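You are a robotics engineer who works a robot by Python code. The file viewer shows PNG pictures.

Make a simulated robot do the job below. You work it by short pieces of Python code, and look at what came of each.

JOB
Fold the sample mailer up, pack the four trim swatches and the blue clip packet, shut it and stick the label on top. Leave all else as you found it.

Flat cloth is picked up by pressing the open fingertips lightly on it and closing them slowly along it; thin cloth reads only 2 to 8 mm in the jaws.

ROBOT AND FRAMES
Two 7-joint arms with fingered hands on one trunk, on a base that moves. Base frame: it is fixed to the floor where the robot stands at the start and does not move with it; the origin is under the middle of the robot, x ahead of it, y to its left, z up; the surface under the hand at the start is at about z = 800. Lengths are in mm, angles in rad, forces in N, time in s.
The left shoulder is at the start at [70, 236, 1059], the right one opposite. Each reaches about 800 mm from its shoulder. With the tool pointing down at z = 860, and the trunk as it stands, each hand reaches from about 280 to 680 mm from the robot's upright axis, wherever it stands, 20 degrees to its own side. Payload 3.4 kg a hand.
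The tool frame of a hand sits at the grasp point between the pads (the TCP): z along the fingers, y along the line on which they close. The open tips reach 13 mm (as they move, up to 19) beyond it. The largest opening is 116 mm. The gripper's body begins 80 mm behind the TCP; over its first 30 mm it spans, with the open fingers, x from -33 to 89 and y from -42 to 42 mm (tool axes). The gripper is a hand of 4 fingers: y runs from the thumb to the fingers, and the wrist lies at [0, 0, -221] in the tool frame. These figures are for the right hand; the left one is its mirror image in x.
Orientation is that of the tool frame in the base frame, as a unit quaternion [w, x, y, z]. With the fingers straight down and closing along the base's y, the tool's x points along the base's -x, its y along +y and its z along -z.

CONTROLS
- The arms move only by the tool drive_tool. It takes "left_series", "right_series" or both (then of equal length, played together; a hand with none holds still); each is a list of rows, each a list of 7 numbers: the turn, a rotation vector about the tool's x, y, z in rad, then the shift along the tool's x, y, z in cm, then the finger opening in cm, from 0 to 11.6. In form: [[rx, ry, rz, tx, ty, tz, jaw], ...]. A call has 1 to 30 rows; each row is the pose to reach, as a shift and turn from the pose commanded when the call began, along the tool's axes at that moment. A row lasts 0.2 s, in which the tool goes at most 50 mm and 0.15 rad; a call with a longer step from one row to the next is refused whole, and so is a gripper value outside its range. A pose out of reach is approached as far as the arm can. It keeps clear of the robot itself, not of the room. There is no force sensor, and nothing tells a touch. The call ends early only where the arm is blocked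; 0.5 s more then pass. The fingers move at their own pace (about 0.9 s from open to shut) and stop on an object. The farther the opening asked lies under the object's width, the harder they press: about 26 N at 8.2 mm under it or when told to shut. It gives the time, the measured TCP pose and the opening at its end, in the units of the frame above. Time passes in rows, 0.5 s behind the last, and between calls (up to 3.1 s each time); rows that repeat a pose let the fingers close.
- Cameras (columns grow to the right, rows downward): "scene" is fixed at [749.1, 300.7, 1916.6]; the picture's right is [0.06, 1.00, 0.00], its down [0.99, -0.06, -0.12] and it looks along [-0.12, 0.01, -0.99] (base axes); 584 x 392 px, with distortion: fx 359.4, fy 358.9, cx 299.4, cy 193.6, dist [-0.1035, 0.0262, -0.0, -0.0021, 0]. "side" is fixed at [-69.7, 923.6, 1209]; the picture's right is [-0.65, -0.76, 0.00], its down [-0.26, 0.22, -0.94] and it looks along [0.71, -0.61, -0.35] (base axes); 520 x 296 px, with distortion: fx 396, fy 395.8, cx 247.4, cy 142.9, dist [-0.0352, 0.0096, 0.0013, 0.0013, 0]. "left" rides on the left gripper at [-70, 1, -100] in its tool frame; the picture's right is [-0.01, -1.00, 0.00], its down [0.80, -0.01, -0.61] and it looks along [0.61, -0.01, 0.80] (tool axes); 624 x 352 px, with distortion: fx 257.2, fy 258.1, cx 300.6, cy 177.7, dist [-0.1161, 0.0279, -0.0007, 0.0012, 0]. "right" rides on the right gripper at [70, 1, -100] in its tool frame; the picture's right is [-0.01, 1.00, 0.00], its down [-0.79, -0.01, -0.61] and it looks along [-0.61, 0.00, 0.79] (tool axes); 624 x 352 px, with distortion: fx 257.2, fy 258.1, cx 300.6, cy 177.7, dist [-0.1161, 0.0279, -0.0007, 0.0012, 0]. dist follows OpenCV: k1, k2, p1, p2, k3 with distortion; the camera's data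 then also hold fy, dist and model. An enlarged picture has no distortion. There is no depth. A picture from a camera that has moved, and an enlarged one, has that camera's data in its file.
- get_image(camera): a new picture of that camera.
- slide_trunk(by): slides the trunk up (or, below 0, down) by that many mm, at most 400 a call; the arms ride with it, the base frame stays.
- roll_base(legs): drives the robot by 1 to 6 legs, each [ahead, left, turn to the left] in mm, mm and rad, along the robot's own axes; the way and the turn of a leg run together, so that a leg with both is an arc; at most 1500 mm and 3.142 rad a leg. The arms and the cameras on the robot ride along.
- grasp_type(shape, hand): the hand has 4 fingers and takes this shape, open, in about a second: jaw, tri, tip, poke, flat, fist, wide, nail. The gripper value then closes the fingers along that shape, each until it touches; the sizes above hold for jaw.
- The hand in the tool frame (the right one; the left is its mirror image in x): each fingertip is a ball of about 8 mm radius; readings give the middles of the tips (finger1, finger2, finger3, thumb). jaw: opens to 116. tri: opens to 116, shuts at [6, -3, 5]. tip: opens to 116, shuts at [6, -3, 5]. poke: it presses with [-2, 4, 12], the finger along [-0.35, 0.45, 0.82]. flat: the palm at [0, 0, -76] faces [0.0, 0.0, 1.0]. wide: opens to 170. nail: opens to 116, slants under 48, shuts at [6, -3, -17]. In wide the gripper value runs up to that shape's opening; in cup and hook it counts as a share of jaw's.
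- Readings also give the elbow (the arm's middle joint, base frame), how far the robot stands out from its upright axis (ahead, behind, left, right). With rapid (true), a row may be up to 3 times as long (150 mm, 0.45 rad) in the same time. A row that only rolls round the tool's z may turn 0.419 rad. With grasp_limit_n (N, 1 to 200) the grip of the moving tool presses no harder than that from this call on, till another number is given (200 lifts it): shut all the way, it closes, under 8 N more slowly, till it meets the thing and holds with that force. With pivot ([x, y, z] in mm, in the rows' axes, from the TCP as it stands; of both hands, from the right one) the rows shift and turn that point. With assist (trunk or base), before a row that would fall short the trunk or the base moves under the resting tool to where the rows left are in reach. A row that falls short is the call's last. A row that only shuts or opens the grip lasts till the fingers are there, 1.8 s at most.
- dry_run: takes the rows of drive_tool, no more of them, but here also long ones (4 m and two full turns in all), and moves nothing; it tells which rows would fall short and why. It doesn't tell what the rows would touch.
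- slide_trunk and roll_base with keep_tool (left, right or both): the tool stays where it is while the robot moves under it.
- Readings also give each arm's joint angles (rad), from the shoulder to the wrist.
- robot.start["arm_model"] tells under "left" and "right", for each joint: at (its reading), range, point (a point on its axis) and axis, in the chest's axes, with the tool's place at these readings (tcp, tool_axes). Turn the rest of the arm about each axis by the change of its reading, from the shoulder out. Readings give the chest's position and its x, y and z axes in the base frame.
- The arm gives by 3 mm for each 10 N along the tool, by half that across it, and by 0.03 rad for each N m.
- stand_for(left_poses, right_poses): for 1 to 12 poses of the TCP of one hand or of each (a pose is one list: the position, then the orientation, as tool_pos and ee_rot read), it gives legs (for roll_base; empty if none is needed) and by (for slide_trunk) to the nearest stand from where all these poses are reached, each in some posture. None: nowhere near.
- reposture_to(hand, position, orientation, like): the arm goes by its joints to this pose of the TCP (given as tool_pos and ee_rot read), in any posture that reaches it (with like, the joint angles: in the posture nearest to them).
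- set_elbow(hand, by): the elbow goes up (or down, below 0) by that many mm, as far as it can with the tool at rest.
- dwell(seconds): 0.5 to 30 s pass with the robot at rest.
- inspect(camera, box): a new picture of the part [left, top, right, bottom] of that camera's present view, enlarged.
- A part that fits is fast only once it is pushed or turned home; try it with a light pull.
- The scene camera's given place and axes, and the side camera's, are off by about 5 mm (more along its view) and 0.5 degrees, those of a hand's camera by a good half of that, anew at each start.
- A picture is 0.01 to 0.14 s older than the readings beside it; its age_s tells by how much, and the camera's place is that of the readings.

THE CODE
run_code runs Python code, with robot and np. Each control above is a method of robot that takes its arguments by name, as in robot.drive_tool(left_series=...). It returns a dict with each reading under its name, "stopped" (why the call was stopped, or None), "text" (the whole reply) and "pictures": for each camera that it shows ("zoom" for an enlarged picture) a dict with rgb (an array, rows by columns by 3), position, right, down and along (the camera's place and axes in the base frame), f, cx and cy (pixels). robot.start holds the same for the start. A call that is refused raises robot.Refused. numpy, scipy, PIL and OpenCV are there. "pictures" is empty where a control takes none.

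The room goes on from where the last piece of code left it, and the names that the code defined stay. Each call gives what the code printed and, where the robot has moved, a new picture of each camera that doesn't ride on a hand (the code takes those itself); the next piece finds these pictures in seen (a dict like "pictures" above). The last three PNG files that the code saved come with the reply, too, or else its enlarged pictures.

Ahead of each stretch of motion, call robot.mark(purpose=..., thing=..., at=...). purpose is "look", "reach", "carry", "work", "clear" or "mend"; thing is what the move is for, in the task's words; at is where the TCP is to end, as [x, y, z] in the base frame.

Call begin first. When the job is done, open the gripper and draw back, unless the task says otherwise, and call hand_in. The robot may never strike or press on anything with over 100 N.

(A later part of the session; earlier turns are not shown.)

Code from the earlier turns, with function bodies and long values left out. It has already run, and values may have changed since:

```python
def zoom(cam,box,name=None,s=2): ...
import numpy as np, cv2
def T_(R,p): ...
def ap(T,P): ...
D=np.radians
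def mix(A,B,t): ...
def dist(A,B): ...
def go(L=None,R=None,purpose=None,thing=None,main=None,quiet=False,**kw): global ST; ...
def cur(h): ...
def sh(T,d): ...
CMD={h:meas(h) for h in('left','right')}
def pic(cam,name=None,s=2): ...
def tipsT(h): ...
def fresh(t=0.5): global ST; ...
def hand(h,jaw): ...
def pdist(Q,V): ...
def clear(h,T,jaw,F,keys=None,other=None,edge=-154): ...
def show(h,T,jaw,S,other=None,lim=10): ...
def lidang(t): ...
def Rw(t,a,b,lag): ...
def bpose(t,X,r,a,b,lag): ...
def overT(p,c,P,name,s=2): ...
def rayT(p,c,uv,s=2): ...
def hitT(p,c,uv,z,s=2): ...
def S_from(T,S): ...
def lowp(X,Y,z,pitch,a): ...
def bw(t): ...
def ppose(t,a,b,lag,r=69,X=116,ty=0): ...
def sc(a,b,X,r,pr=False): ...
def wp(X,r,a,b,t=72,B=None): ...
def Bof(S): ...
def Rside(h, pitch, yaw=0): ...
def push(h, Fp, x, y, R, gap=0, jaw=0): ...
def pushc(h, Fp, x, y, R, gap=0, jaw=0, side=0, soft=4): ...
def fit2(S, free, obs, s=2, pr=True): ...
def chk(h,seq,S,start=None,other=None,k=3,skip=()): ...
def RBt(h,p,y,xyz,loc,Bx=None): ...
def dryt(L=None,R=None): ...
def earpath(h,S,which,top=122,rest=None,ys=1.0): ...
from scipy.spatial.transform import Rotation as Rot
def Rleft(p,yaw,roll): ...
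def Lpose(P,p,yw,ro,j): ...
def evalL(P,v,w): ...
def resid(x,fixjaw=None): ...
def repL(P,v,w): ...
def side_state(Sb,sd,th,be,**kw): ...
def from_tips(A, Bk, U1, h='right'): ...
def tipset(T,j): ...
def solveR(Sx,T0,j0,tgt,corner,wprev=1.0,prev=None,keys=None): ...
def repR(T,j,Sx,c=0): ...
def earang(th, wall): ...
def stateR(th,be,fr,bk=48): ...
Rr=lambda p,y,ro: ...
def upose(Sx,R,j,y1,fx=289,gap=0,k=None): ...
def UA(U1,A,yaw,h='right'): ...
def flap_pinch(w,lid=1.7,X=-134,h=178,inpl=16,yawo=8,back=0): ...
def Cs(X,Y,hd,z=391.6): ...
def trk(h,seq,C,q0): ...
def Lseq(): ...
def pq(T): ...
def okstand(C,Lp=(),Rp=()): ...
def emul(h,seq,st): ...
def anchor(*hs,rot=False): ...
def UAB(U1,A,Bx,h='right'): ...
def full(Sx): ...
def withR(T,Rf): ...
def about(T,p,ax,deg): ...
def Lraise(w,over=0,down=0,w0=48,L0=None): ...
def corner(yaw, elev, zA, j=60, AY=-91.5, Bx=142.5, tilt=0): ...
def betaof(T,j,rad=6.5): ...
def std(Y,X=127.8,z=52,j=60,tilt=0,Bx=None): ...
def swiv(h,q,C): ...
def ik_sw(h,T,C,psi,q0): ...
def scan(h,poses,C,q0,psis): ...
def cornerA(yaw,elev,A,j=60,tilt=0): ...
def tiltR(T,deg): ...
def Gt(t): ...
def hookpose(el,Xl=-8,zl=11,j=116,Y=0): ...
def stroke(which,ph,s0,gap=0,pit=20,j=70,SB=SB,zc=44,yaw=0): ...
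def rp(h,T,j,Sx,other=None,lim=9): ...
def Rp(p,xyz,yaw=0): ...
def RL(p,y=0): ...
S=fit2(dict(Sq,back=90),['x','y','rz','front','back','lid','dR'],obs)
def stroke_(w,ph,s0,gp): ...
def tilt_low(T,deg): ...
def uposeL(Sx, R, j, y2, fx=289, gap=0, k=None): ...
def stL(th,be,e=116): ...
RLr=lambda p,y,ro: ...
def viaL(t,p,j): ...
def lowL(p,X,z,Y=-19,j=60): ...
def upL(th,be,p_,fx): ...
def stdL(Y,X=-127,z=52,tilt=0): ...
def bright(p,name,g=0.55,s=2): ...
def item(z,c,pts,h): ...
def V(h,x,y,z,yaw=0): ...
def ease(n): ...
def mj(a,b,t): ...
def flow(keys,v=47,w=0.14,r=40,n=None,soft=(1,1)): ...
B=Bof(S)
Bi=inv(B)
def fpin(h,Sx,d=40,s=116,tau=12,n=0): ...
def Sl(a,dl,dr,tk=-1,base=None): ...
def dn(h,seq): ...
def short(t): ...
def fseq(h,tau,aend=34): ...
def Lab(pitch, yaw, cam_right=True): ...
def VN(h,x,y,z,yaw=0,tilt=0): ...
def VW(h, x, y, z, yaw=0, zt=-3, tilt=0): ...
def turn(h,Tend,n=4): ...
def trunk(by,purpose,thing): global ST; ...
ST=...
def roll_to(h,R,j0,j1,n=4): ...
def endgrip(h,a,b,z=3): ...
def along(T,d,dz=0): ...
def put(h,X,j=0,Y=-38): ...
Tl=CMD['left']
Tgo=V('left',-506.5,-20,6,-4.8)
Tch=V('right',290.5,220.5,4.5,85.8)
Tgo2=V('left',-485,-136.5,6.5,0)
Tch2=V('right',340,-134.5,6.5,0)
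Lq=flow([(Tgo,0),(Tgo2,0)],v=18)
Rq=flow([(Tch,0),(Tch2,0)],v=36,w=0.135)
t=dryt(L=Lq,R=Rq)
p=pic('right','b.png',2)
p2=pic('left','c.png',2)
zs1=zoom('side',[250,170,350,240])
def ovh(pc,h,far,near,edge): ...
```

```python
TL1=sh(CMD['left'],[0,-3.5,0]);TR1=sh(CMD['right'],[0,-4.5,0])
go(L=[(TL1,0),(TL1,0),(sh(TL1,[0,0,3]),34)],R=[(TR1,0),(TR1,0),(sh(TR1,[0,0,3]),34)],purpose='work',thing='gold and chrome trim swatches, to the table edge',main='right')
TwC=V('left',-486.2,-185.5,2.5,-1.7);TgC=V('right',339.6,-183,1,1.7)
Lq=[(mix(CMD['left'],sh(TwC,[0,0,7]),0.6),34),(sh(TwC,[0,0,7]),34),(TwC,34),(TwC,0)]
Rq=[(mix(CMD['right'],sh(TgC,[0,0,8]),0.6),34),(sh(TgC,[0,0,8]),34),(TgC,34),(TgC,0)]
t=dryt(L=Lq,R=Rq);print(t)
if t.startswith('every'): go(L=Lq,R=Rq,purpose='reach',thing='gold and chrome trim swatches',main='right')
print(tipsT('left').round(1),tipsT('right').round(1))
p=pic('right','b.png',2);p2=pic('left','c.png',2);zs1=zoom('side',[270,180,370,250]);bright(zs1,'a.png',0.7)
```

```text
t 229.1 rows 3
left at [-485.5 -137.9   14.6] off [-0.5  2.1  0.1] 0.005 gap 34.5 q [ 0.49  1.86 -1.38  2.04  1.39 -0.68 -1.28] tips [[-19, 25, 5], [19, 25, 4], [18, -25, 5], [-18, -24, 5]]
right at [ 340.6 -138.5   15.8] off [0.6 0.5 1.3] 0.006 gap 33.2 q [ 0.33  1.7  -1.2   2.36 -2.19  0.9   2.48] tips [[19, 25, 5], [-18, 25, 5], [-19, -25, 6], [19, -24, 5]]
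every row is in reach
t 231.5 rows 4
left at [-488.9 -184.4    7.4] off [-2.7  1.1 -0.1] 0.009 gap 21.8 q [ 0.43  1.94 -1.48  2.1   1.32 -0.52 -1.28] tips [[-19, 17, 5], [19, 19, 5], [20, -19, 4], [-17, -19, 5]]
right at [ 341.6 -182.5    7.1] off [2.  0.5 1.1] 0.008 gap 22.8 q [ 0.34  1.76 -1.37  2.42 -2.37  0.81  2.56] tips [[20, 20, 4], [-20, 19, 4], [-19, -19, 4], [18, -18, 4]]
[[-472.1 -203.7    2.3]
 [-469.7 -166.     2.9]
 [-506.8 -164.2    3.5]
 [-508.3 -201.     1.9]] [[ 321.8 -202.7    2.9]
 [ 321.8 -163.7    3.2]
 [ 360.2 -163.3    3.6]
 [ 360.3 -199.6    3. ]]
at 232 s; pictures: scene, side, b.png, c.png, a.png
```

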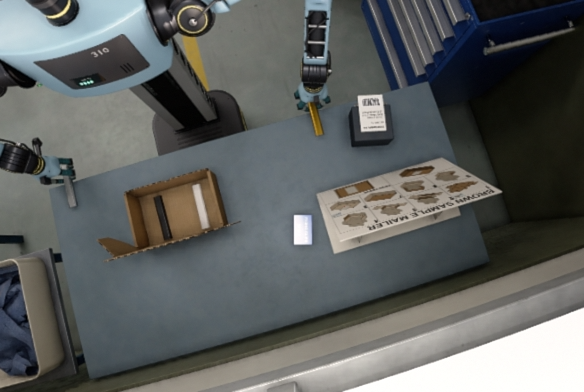

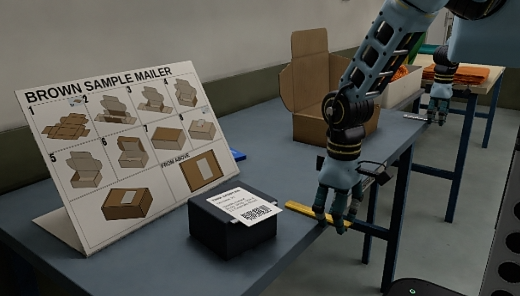

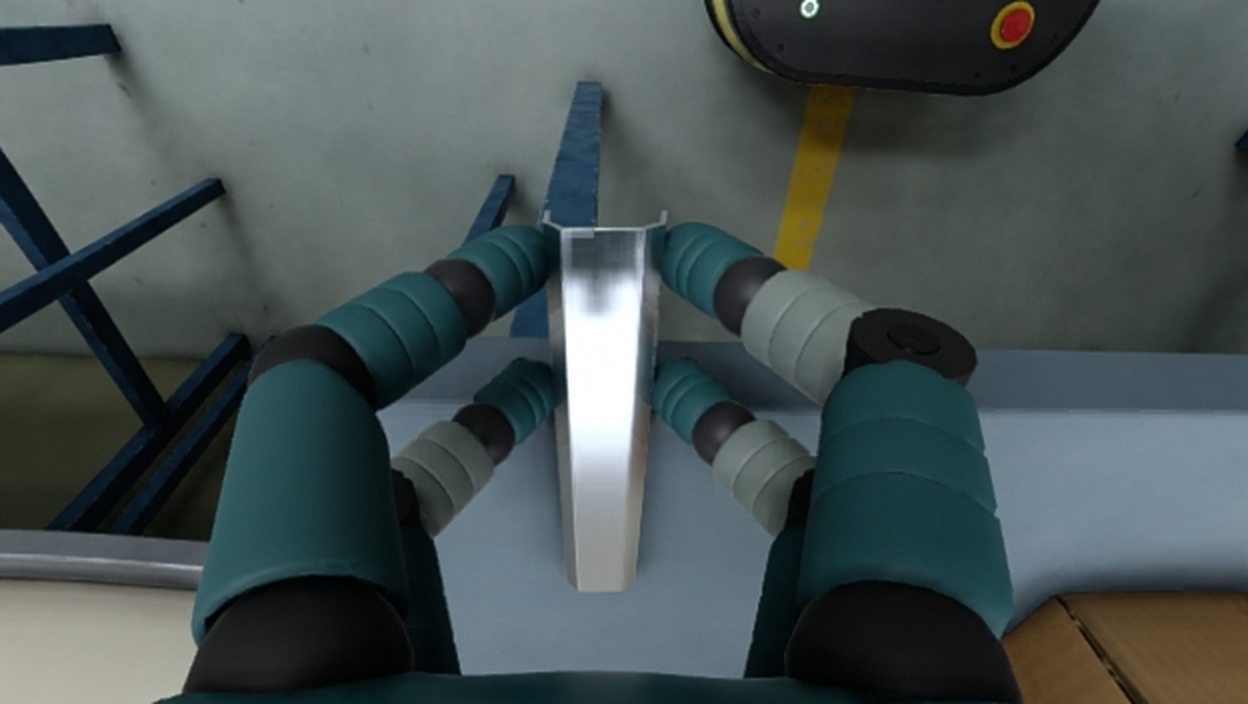

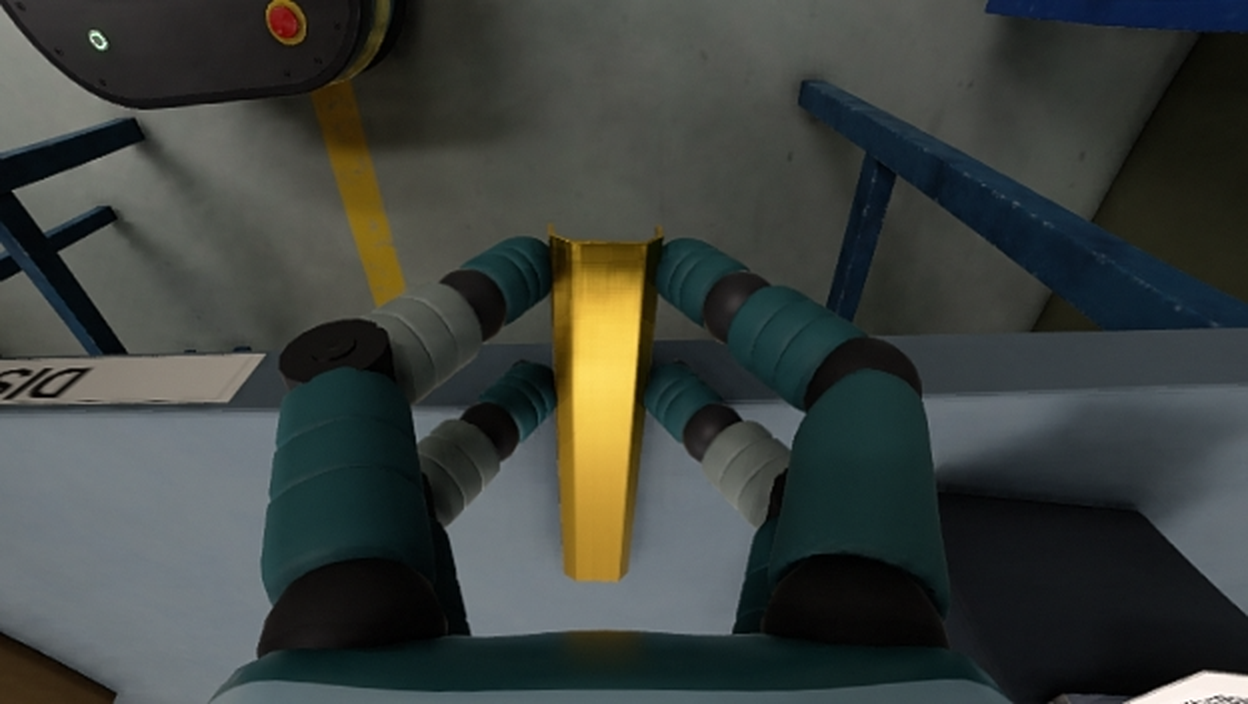

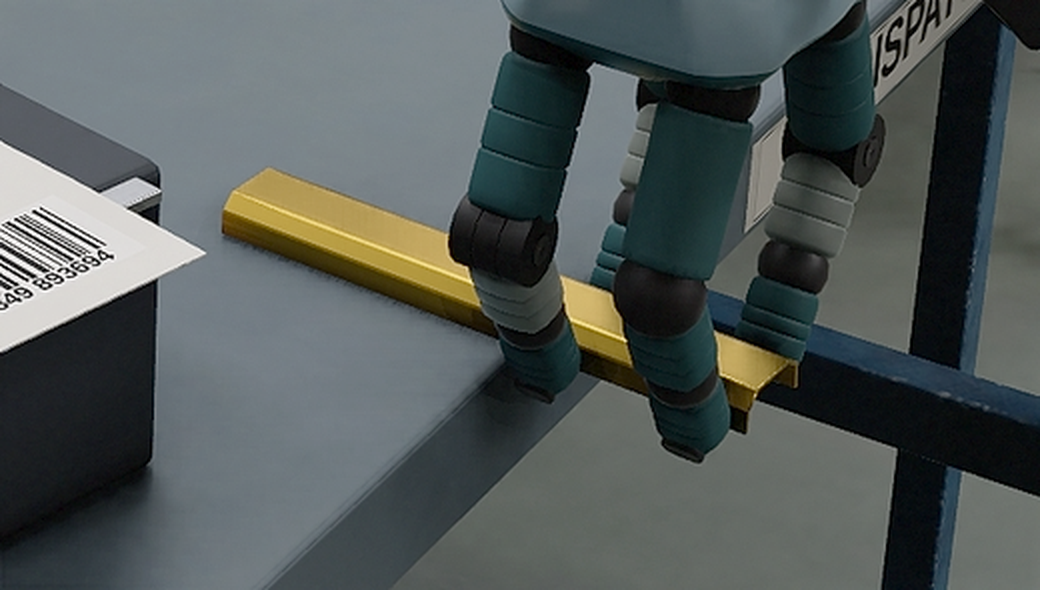

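```python
z1=zoom('scene',[70,120,290,280],'a.png',2)
Lq=[(sh(TwC,[0,0,6]),0),(sh(TwC,[1,2,15]),0),(sh(TwC,[18,20,21]),0),(sh(TwC,[50,46,24]),0),(sh(TwC,[68,58,26]),0)]
Rq=[(sh(TgC,[0,0,6]),0),(sh(TgC,[0,2,16]),0),(sh(TgC,[-6,26,22]),0),(sh(TgC,[-14,58,25]),0),(sh(TgC,[-18,72,26]),0)]
go(L=Lq,R=Rq,purpose='carry',thing='gold and chrome trim swatches',main='right')
p=pic('right','b.png',2);p2=pic('left','c.png',2)
for u in [(473,378),(512,369),(526,581),(565,572),(708,528),(745,520)]: print(ap(Bi,hitT(z1,'scene',u,8)).round(1))
```

```text
t 233.0 rows 5
left at [-420.  -126.3   33.4] off [-1.8  1.2 -0.1] 0.007 gap 23.7 q [ 0.48  1.84 -1.29  2.24  1.22 -0.81 -1.02] tips [[-19, 17, 5], [19, 19, 5], [20, -19, 4], [-18, -19, 4]]
right at [ 321.1 -110.5   33.1] off [-0.5  0.5  1.1] 0.006 gap 22.8 q [ 0.44  1.62 -1.18  2.36 -2.11  1.04  2.44] tips [[20, 20, 4], [-20, 19, 4], [-19, -19, 4], [18, -18, 4]]
[ 74.9 -66.6   8. ]
[ 48.8 -65.3   8. ]
[71.8 72.4  8. ]
[46.1 73.8  8. ]
[-50.2  71.7   8. ]
[-74.7  73.3   8. ]
at 233 s; pictures: scene, side, a.png, b.png, c.png
```

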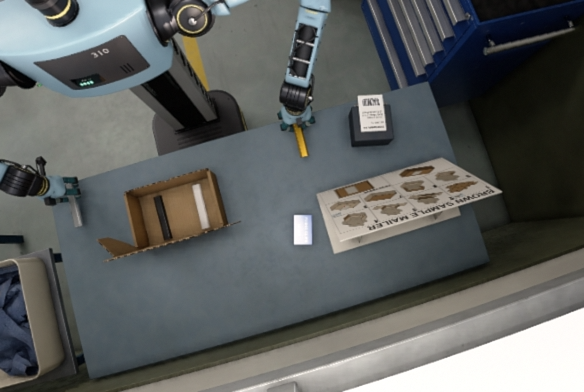

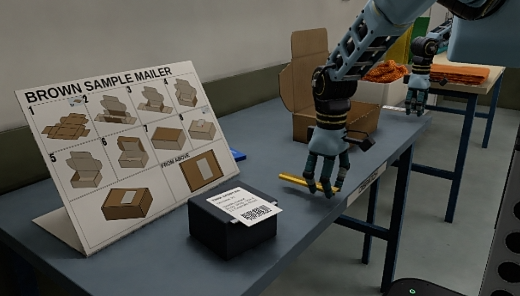

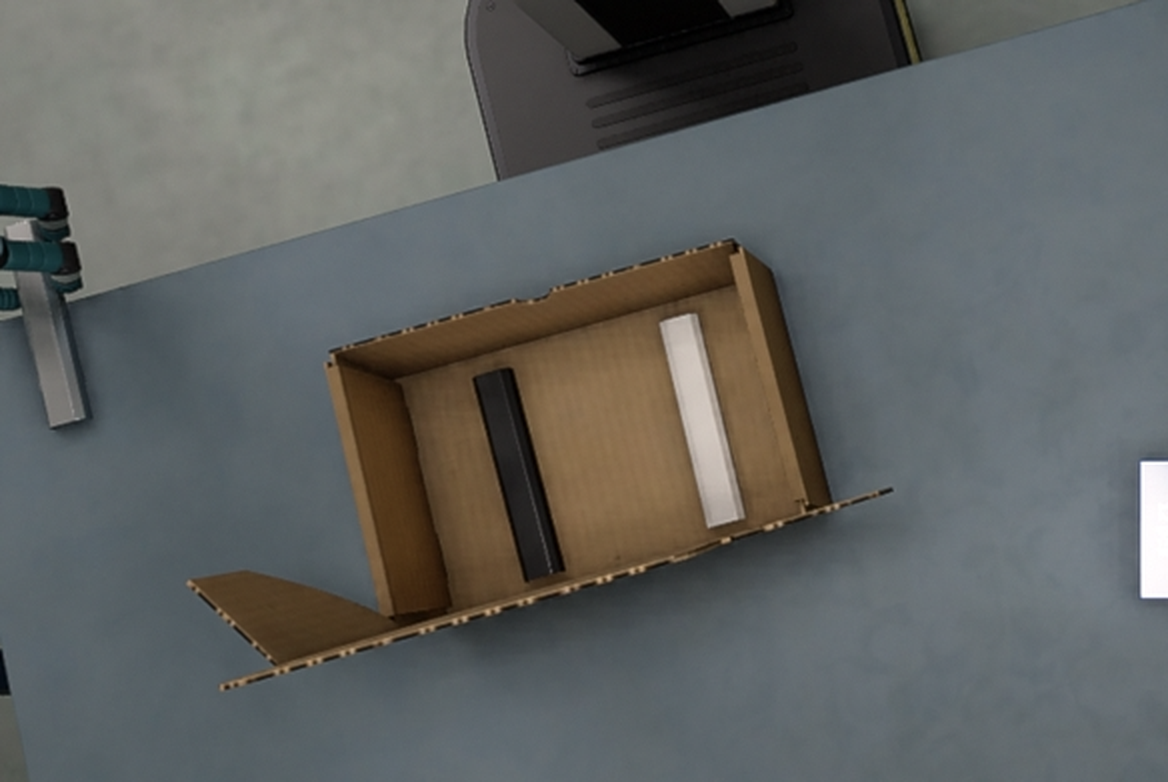

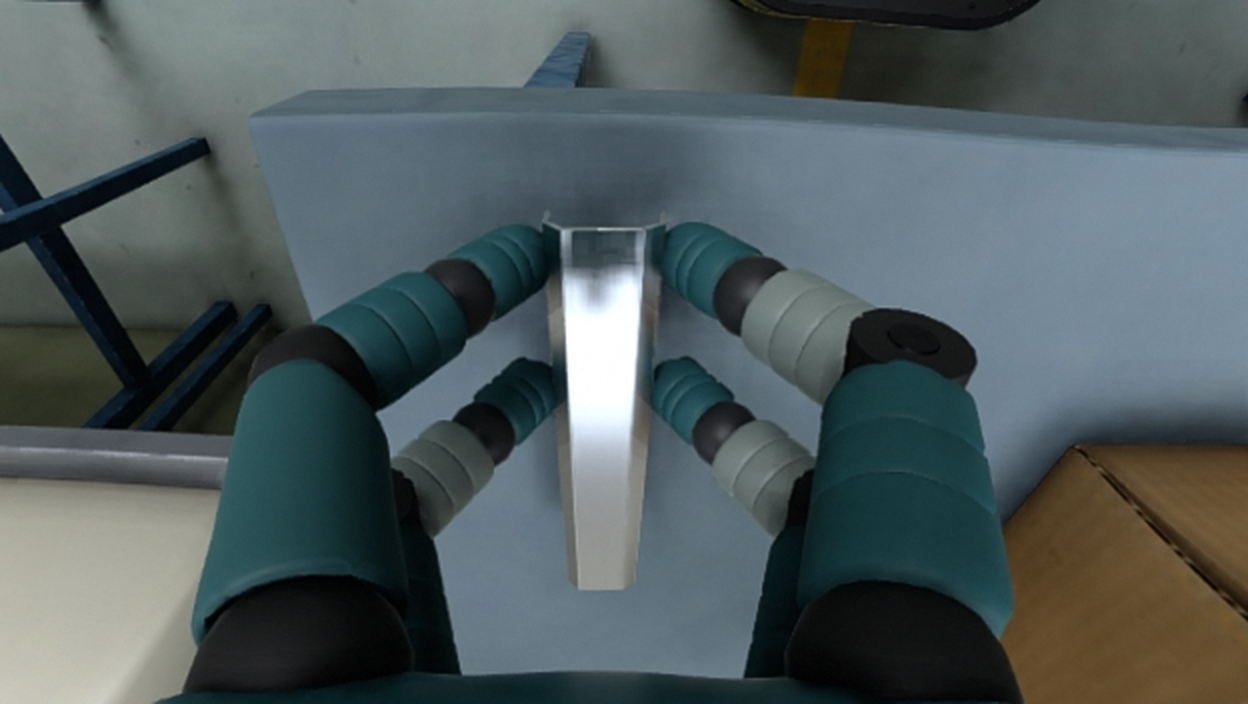

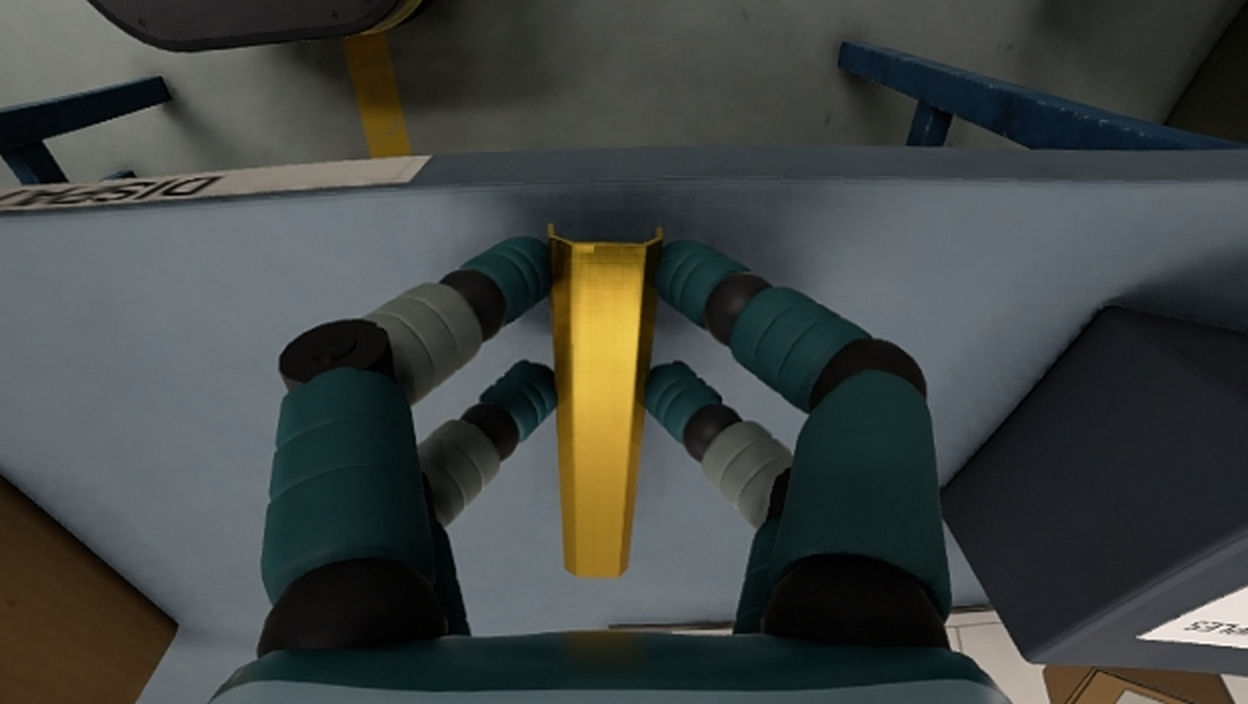

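```python
def put(h,X,j=0,Y=-38,z=12):
    m=1 if h=='right' else -1;q=ap(B,[X,Y,0]);c=CMD[h][:3,3]
    keys=[(CMD[h],j),(V(h,m*260,-62,116,0),j),(V(h,q[0]+m*60,-42,116,0),j),(V(h,q[0],q[1],108,0),j),(V(h,q[0],q[1],z,0),j)]
    return keys
LP=flow(put('left',-21.5),r=[0,60,40,25,0],v=46);Tl=LP[-1][0];n1=len(LP)
Tpk=V('left',-346,199.5,8,-15.7)
LP+=[(Tl,29),(Tl,29)]+flow([(Tl,29),(sh(Tl,[0,0,104]),29),(V('left',-300,-10,116,-8),50),(V('left',-325,110,80,-13),68)],r=[0,25,80,0],soft=(1,1))
RP=flow(put('right',22.5),r=[0,60,40,25,0],v=46,n=17);Te=RP[-1][0]
RP=[cur('right')]*(len(LP)-len(RP)-2)+RP+[(Te,29),(Te,29)]
print([round(float(np.linalg.norm(a[0][:2,3]-b[0][:2,3]))) for a,b in zip(LP,RP)])
chk('left',[(T,max(j,24)) for T,j in LP],S,start=(CMD['left'],24));chk('right',[(T,max(j,24)) for T,j in RP],S,start=(CMD['right'],24))
t=dryt(L=LP,R=RP);print(t,len(LP),len(RP))
dmin=min(float(np.linalg.norm(a[0][:2,3]-b[0][:2,3])) for a,b in zip(LP,RP))
if t.startswith('every') and dmin>160 and len(LP)<=30:
    go(L=LP,R=RP,purpose='carry',thing='gold and chrome trim swatches, into the mailer',main='right')
    z1=zoom('scene',[70,120,350,300],'a.png',2)
    p=pic('right','b.png',2);p2=pic('left','c.png',2)
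```

```text
[720, 684, 648, 611, 572, 530, 487, 444, 396, 348, 318, 296, 271, 244, 216, 188, 160, 148, 161, 178, 199, 234, 277, 315, 338, 354, 363]
left {'base': (1.0, 'c-0', 14), 'table': (4.0, 'c-0', 14)}
right {'base': (1.0, 'c-0', 26), 'table': (4.0, 'c-0', 26)}
every row is in reach 27 27
at 233 s; pictures: scene, side
```

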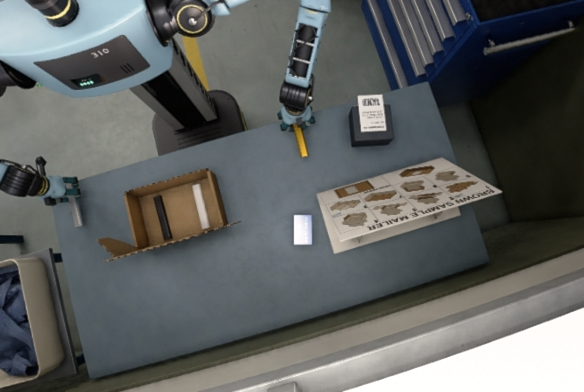

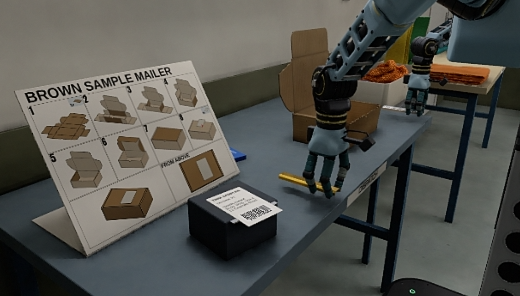

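```python
RP=[cur('right')]*2+RP
LP=LP[:n1+2]+flow([(Tl,29),(sh(Tl,[0,0,104]),29),(V('left',-300,-10,116,-8),50),(V('left',-336,165,62,-15),68)],r=[0,25,80,0],soft=(1,1))
dmin=min(float(np.linalg.norm(a[0][:2,3]-b[0][:2,3])) for a,b in zip(LP,RP))
t=dryt(L=LP,R=RP);print(t,len(LP),len(RP),dmin)
if t.startswith('every') and dmin>160 and max(len(LP),len(RP))<=30:
    go(L=LP,R=RP,purpose='carry',thing='gold and chrome trim swatches, into the mailer',main='right')
    z1=zoom('scene',[70,120,350,300],'a.png',2)
    p=pic('right','b.png',2);p2=pic('left','c.png',2)
```

```text
every row is in reach 28 29 206.02799451774865
t 240.1 rows 29
left at [-335.9  165.6   69. ] off [0.1 0.6 2. ] 0.009 gap 67.4 q [ 1.    0.82 -1.1   1.3   1.2  -1.49 -1.44] tips [[-19, 42, 4], [19, 42, 5], [19, -42, 5], [-18, -42, 4]]
right at [20.   1.8 18.2] off [-1.4 -0.1  1.2] 0.011 gap 29.1 q [ 0.79  0.38 -1.31  1.76 -2.3   1.62  2.83] tips [[18, 23, 6], [-20, 22, 5], [-20, -24, 5], [19, -21, 4]]
at 240 s; pictures: scene, side, a.png, b.png, c.png
```

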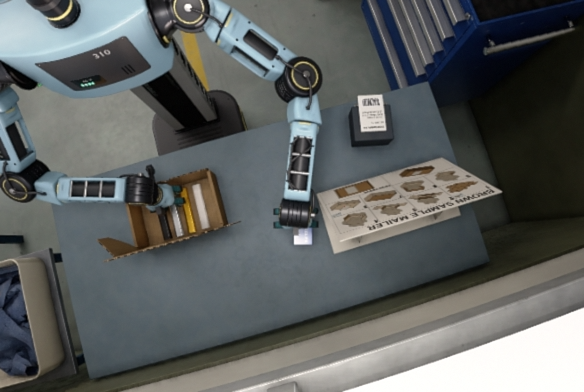

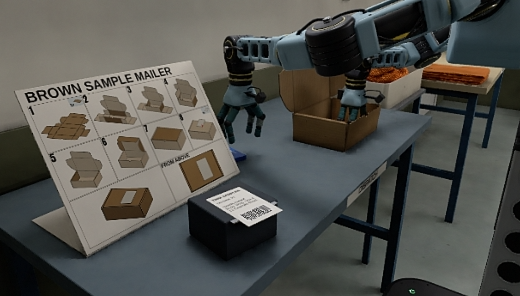

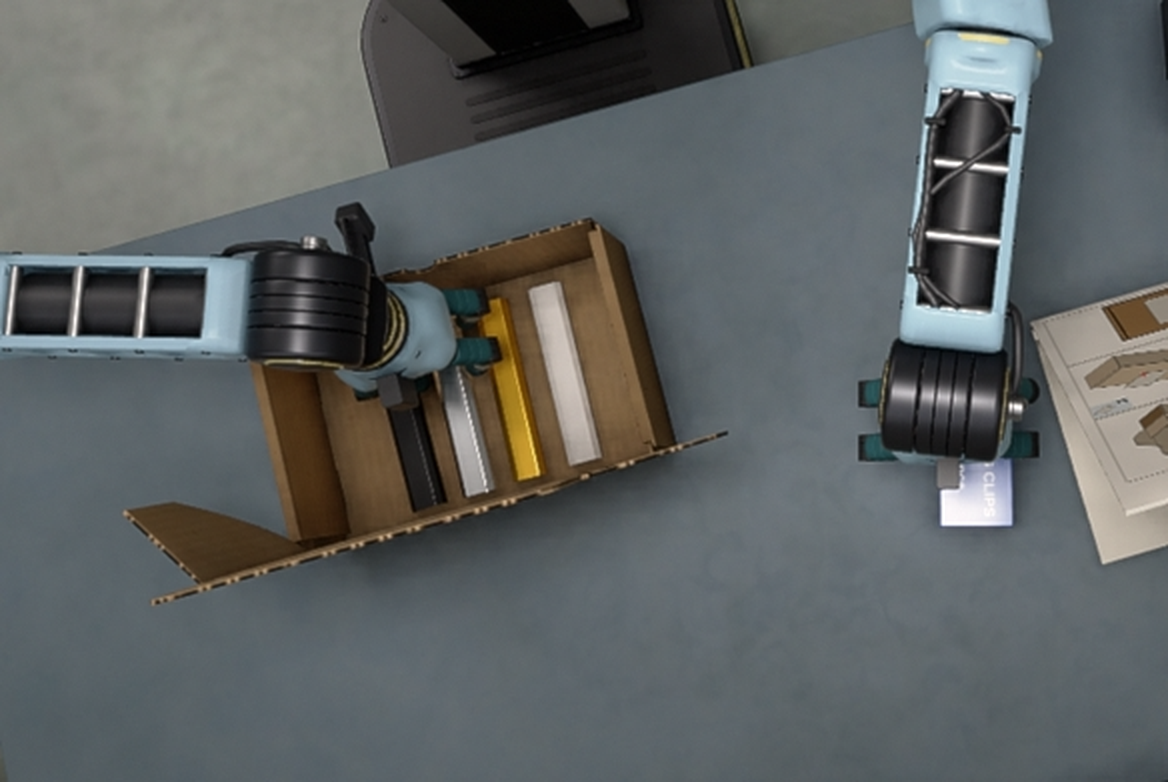

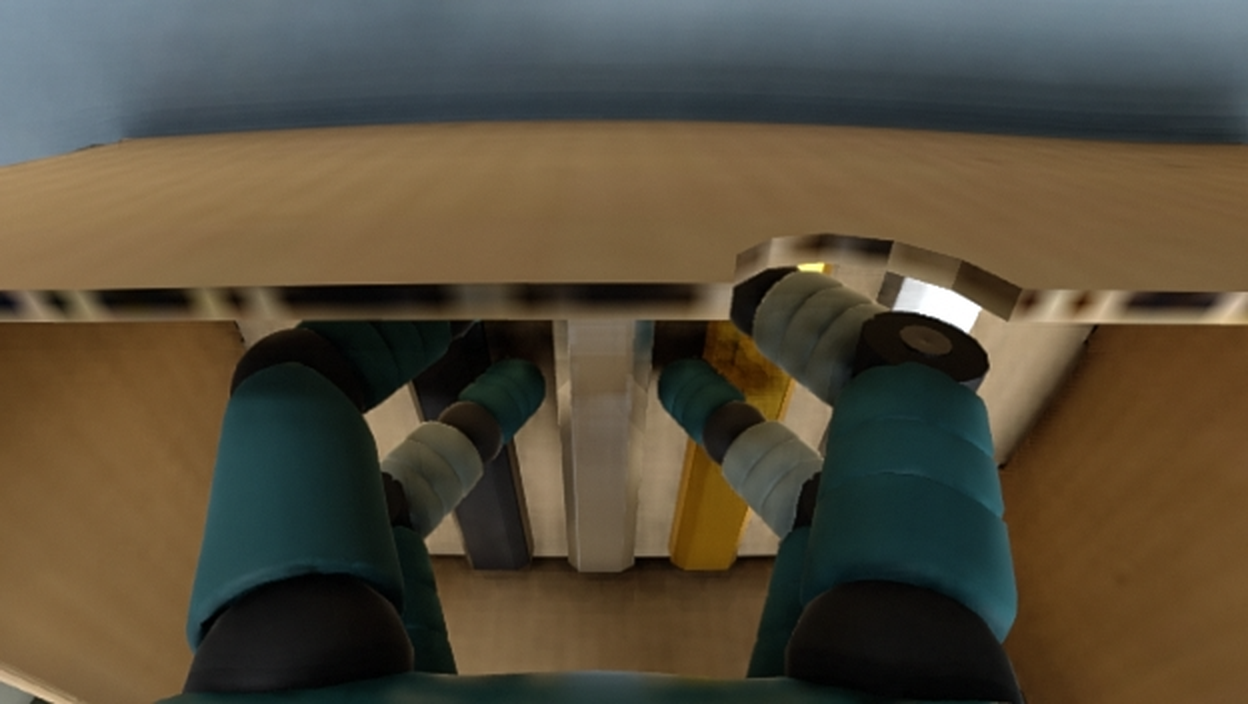

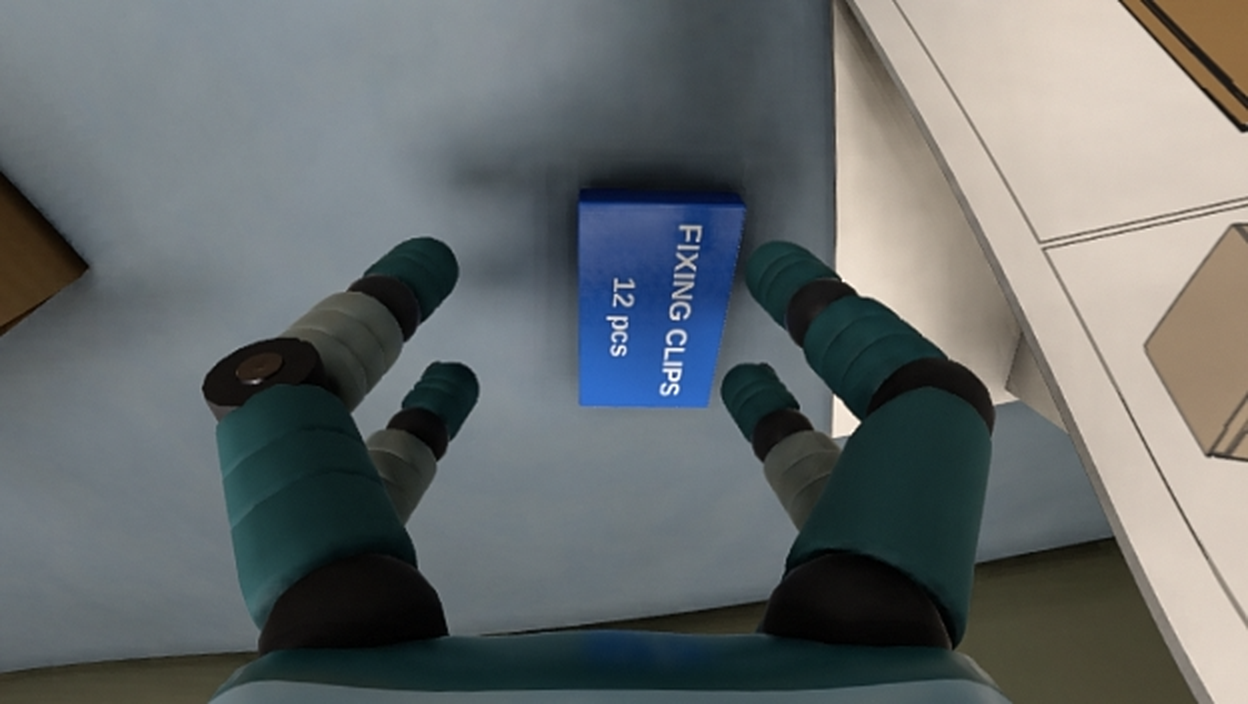

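```python
Pp=np.array([hitT(p2,'left',u,13) for u in[(579,202),(746,207),(580,405),(709,407)]]);c=Pp.mean(0);d=Pp[2]+Pp[3]-Pp[0]-Pp[1];yw=np.degrees(np.arctan2(-d[0],d[1]));print(c.round(1),yw)
Tpk=V('left',c[0]-0.8,c[1]-3.5,6.5,yw)
Lq=flow([cur('left'),(sh(Tpk,[0,0,35]),68),(Tpk,68)],r=[0,18,0],v=26)
Te=CMD['right']
Rpre=sh(fpin('right',Sl(95,0,49.5),tau=4),[195+35,44-25,10])
Rq=flow([cur('right'),(sh(Te,[0,0,104]),29),(V('right',230,-20,150,15),32),(Rpre,34)],r=[0,25,90,0])
chk('right',Rq,S)
Lq+=[(Tpk,0)]*(len(Rq)-len(Lq))
t=dryt(L=Lq,R=Rq);print(t,len(Lq),len(Rq),Rpre[:3,3].round(0))
if t.startswith('every'):
    go(L=Lq,R=Rq,purpose='reach',thing='blue clip packet',main='left',grasp_limit_n=8)
    p2=pic('left','c.png',2);print(tipsT('left').round(1))
    z1=zoom('scene',[70,120,350,300],'a.png',2)
```

```text
[-345.5  200.3   13. ] -15.672306172627842
right {'base': (9.6, 'c+0', 0), 'table': (12.6, 'c+0', 0)}
every row is in reach 12 12 [375. 128. 217.]
t 244.0 rows 12
left at [-345.9  197.4   14.8] off [0.4 0.6 3.3] 0.007 gap 0.0 q [ 1.01  0.63 -1.12  0.9   1.16 -1.36 -1.64] tips [[-19, 6, 5], [19, 6, 5], [19, -4, 5], [-18, -6, 4]]
right at [376.1 126.3 218.4] off [ 1.2 -1.6  1.1] 0.004 gap 34.3 q [ 1.08  1.04 -0.84  1.49 -1.79  1.85  1.21] tips [[18, 25, 4], [-19, 25, 5], [-19, -26, 6], [18, -25, 4]]
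[[-344.9  177.2    9.5]
 [-334.6  213.8   10. ]
 [-344.9  217.1    9.5]
 [-356.2  181.1   10.6]]
at 244 s; pictures: scene, side, c.png, a.png
```

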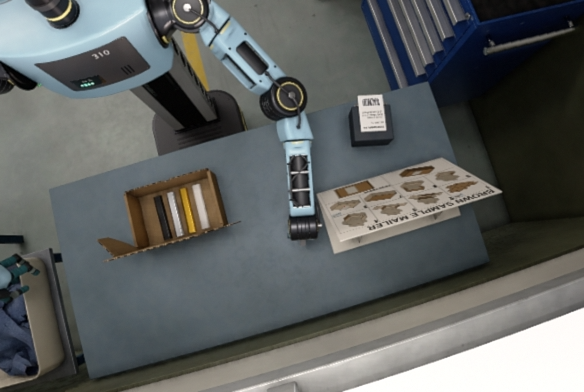

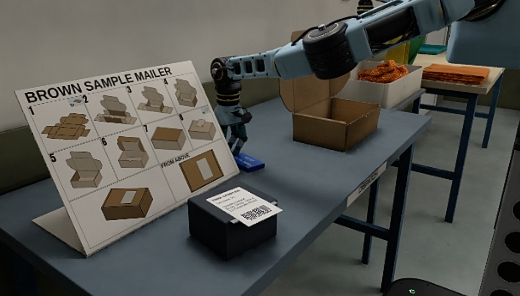

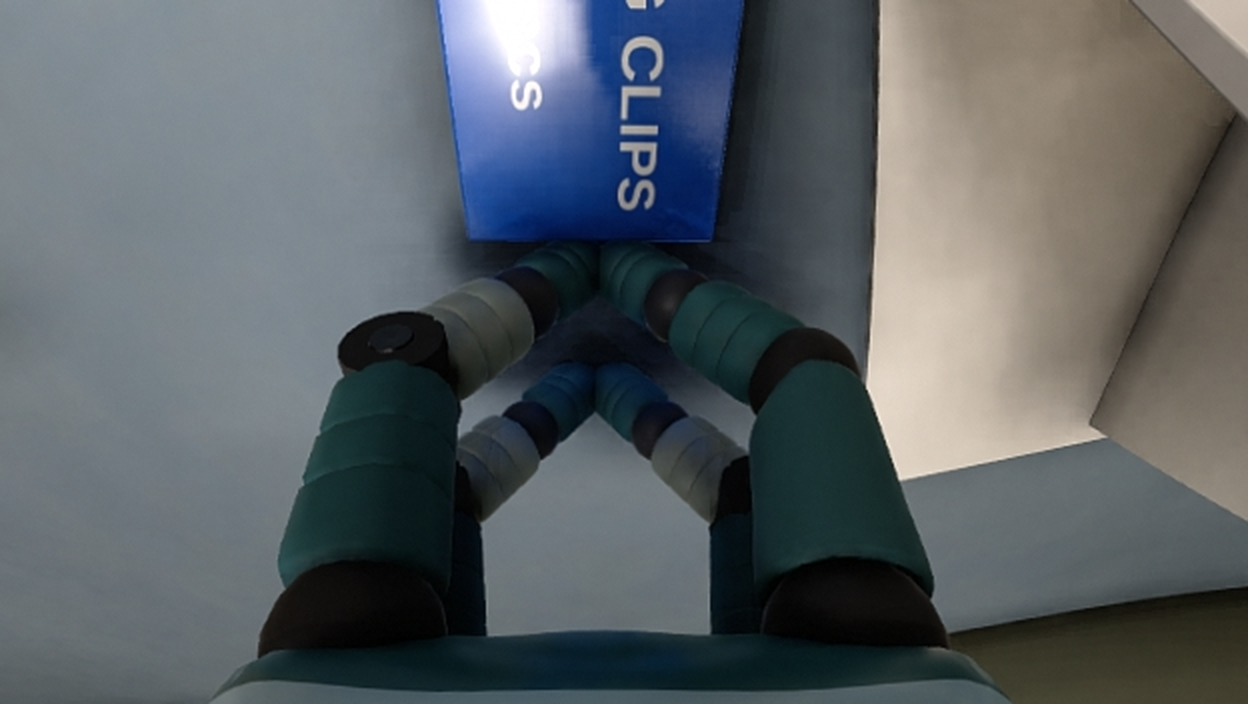

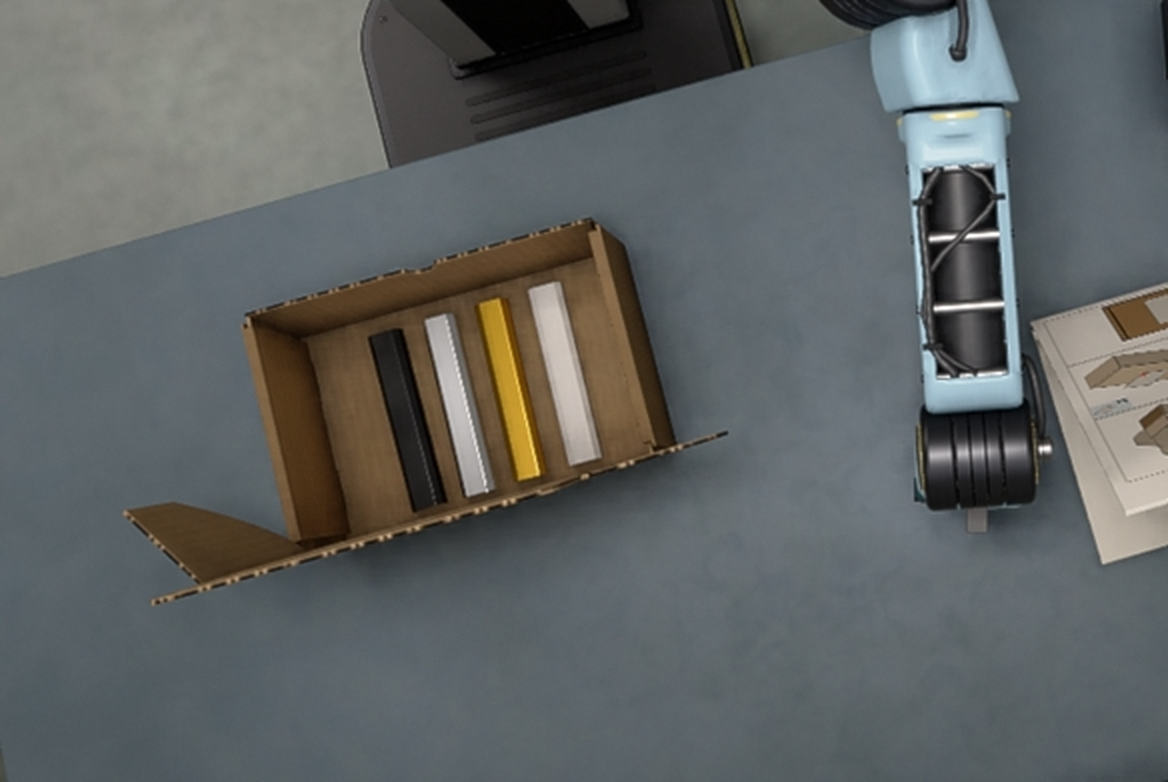

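```python
zs1=zoom('side',[215,130,285,185]);bright(zs1,'a.png',0.7)
zl=zoom('left',[200,0,400,160],'b.png',2)
for zz in (13,20): print([hitT(p2,'left',u,zz).round(1) for u in[(468,238),(712,240),(435,0),(746,0)]])
fresh(0.5)
p2=pic('left','c.png',2)
```

```text
[array([-323.8,  165.4,   13. ]), array([-376.9,  180.5,   13. ]), array([-336.3,  120.4,   13. ]), array([-389.9,  135.2,   13. ])]
[array([-326.5,  162.8,   20. ]), array([-376.2,  176.9,   20. ]), array([-338.2,  120.8,   20. ]), array([-388.3,  134.6,   20. ])]
t 244.5
left at [-345.9  197.4   14.8] off [0.4 0.6 3.3] 0.007 gap 0.0 q [ 1.01  0.63 -1.12  0.9   1.16 -1.36 -1.64] tips [[-19, 6, 5], [19, 7, 5], [19, -4, 5], [-19, -5, 5]]
right at [376.2 126.6 218.7] off [ 1.2 -1.3  1.4] 0.004 gap 34.3 q [ 1.08  1.04 -0.84  1.49 -1.79  1.86  1.21] tips [[18, 25, 4], [-19, 25, 5], [-19, -26, 6], [18, -25, 4]]
at 245 s; pictures: scene, side, a.png, b.png, c.png
```

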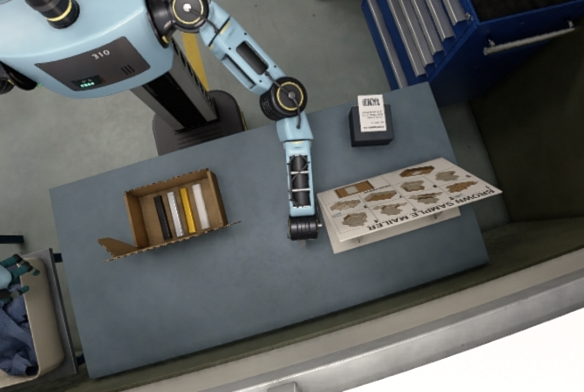

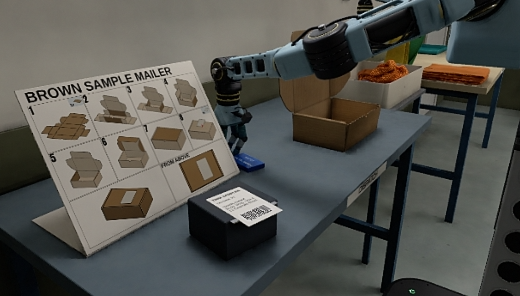

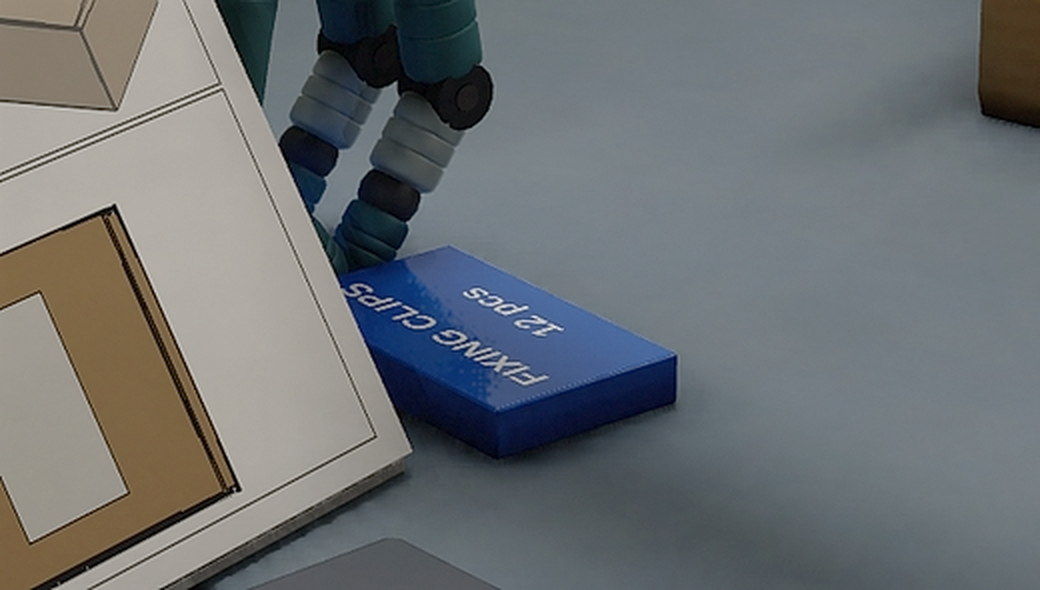

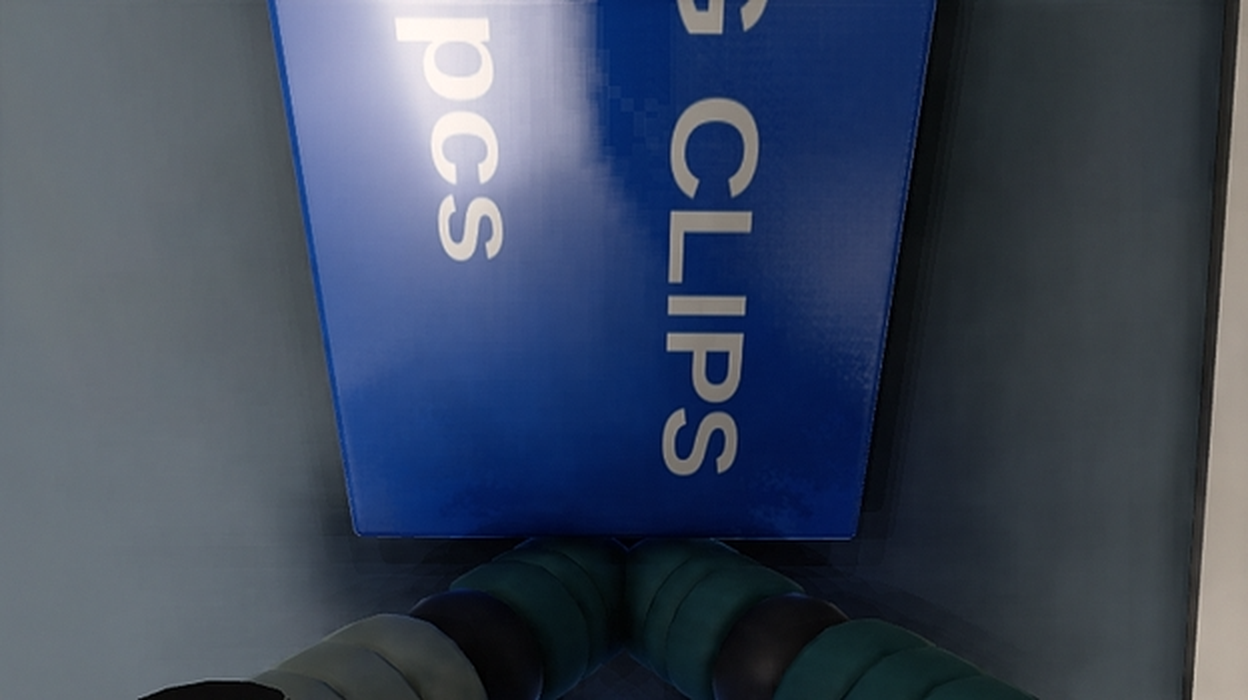

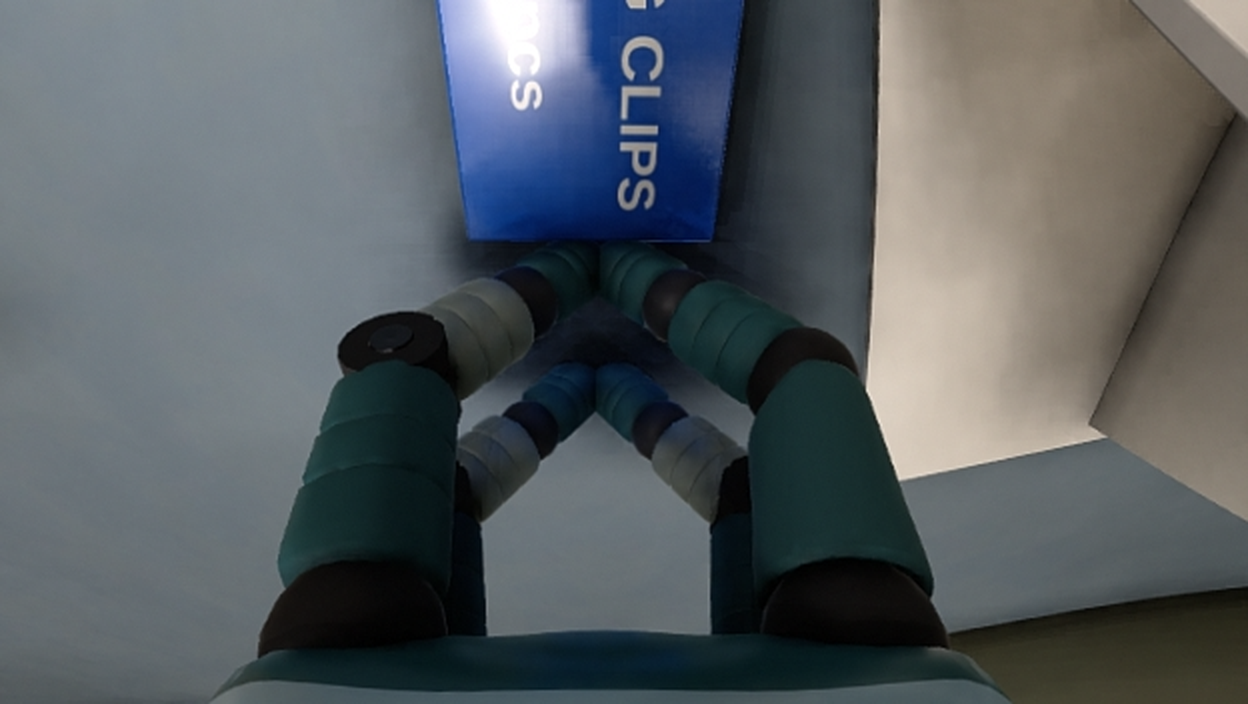

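```python
print(hitT(zs1,'side',(676,404),0).round(1),hitT(zs1,'side',(499,458),0).round(1))
PK=(-362.4,130,-15.6)
Tpk=V('left',PK[0],PK[1]-0.5,7.5,PK[2]+90)
T0=CMD['left'];Tu=sh(T0,[1,3,26])
Lq=[(sh(T0,[1,3,12]),0),(Tu,10)]
a=D(90);Lq+=[(Tu@T_(Rot.from_rotvec([0,0,-a*k/4]).as_matrix(),[0,0,0]),10+14*k) for k in(1,2,3,4)]
print(dist(Lq[-1][0],Tpk))
Lq+=flow([Lq[-1],(sh(Tpk,[0,0,24]),102),(sh(Tpk,[0,0,0]),102)],r=[0,10,0],v=30,soft=(0,1))
t=dryt(L=Lq);print(t,len(Lq))
if t.startswith('every'):
    go(L=Lq,purpose='mend',thing='blue clip packet')
    p2=pic('left','c.png',2);print(tipsT('left').round(1));zs1=zoom('side',[205,110,295,185]);bright(zs1,'a.png',0.7)
```

```text
[-350.    78.1    0. ] [-400.2   93.5    0. ]
(np.float64(76.54089080397478), np.float64(0.0012619807818714203))
every row is in reach 10
t 247.0 rows 10
left at [-362.5  131.6   15.6] off [-0.1  2.1  3.1] 0.007 gap 102.9 q [ 0.79  0.89 -1.    1.34  1.13 -1.39  0.07] tips [[-19, 58, 5], [19, 58, 6], [19, -58, 5], [-18, -59, 6]]
right at [375.9 126.8 218.7] off [ 1.  -1.1  1.4] 0.004 gap 34.3 q [ 1.08  1.04 -0.84  1.49 -1.79  1.85  1.21] tips [[18, 25, 4], [-19, 25, 5], [-19, -26, 6], [18, -25, 4]]
[[-328.6  182.3   10.8]
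 [-364.7  193.     9.9]
 [-396.7   80.6   10.8]
 [-361.1   70.     9.8]]
at 247 s; pictures: scene, side, c.png, a.png
```

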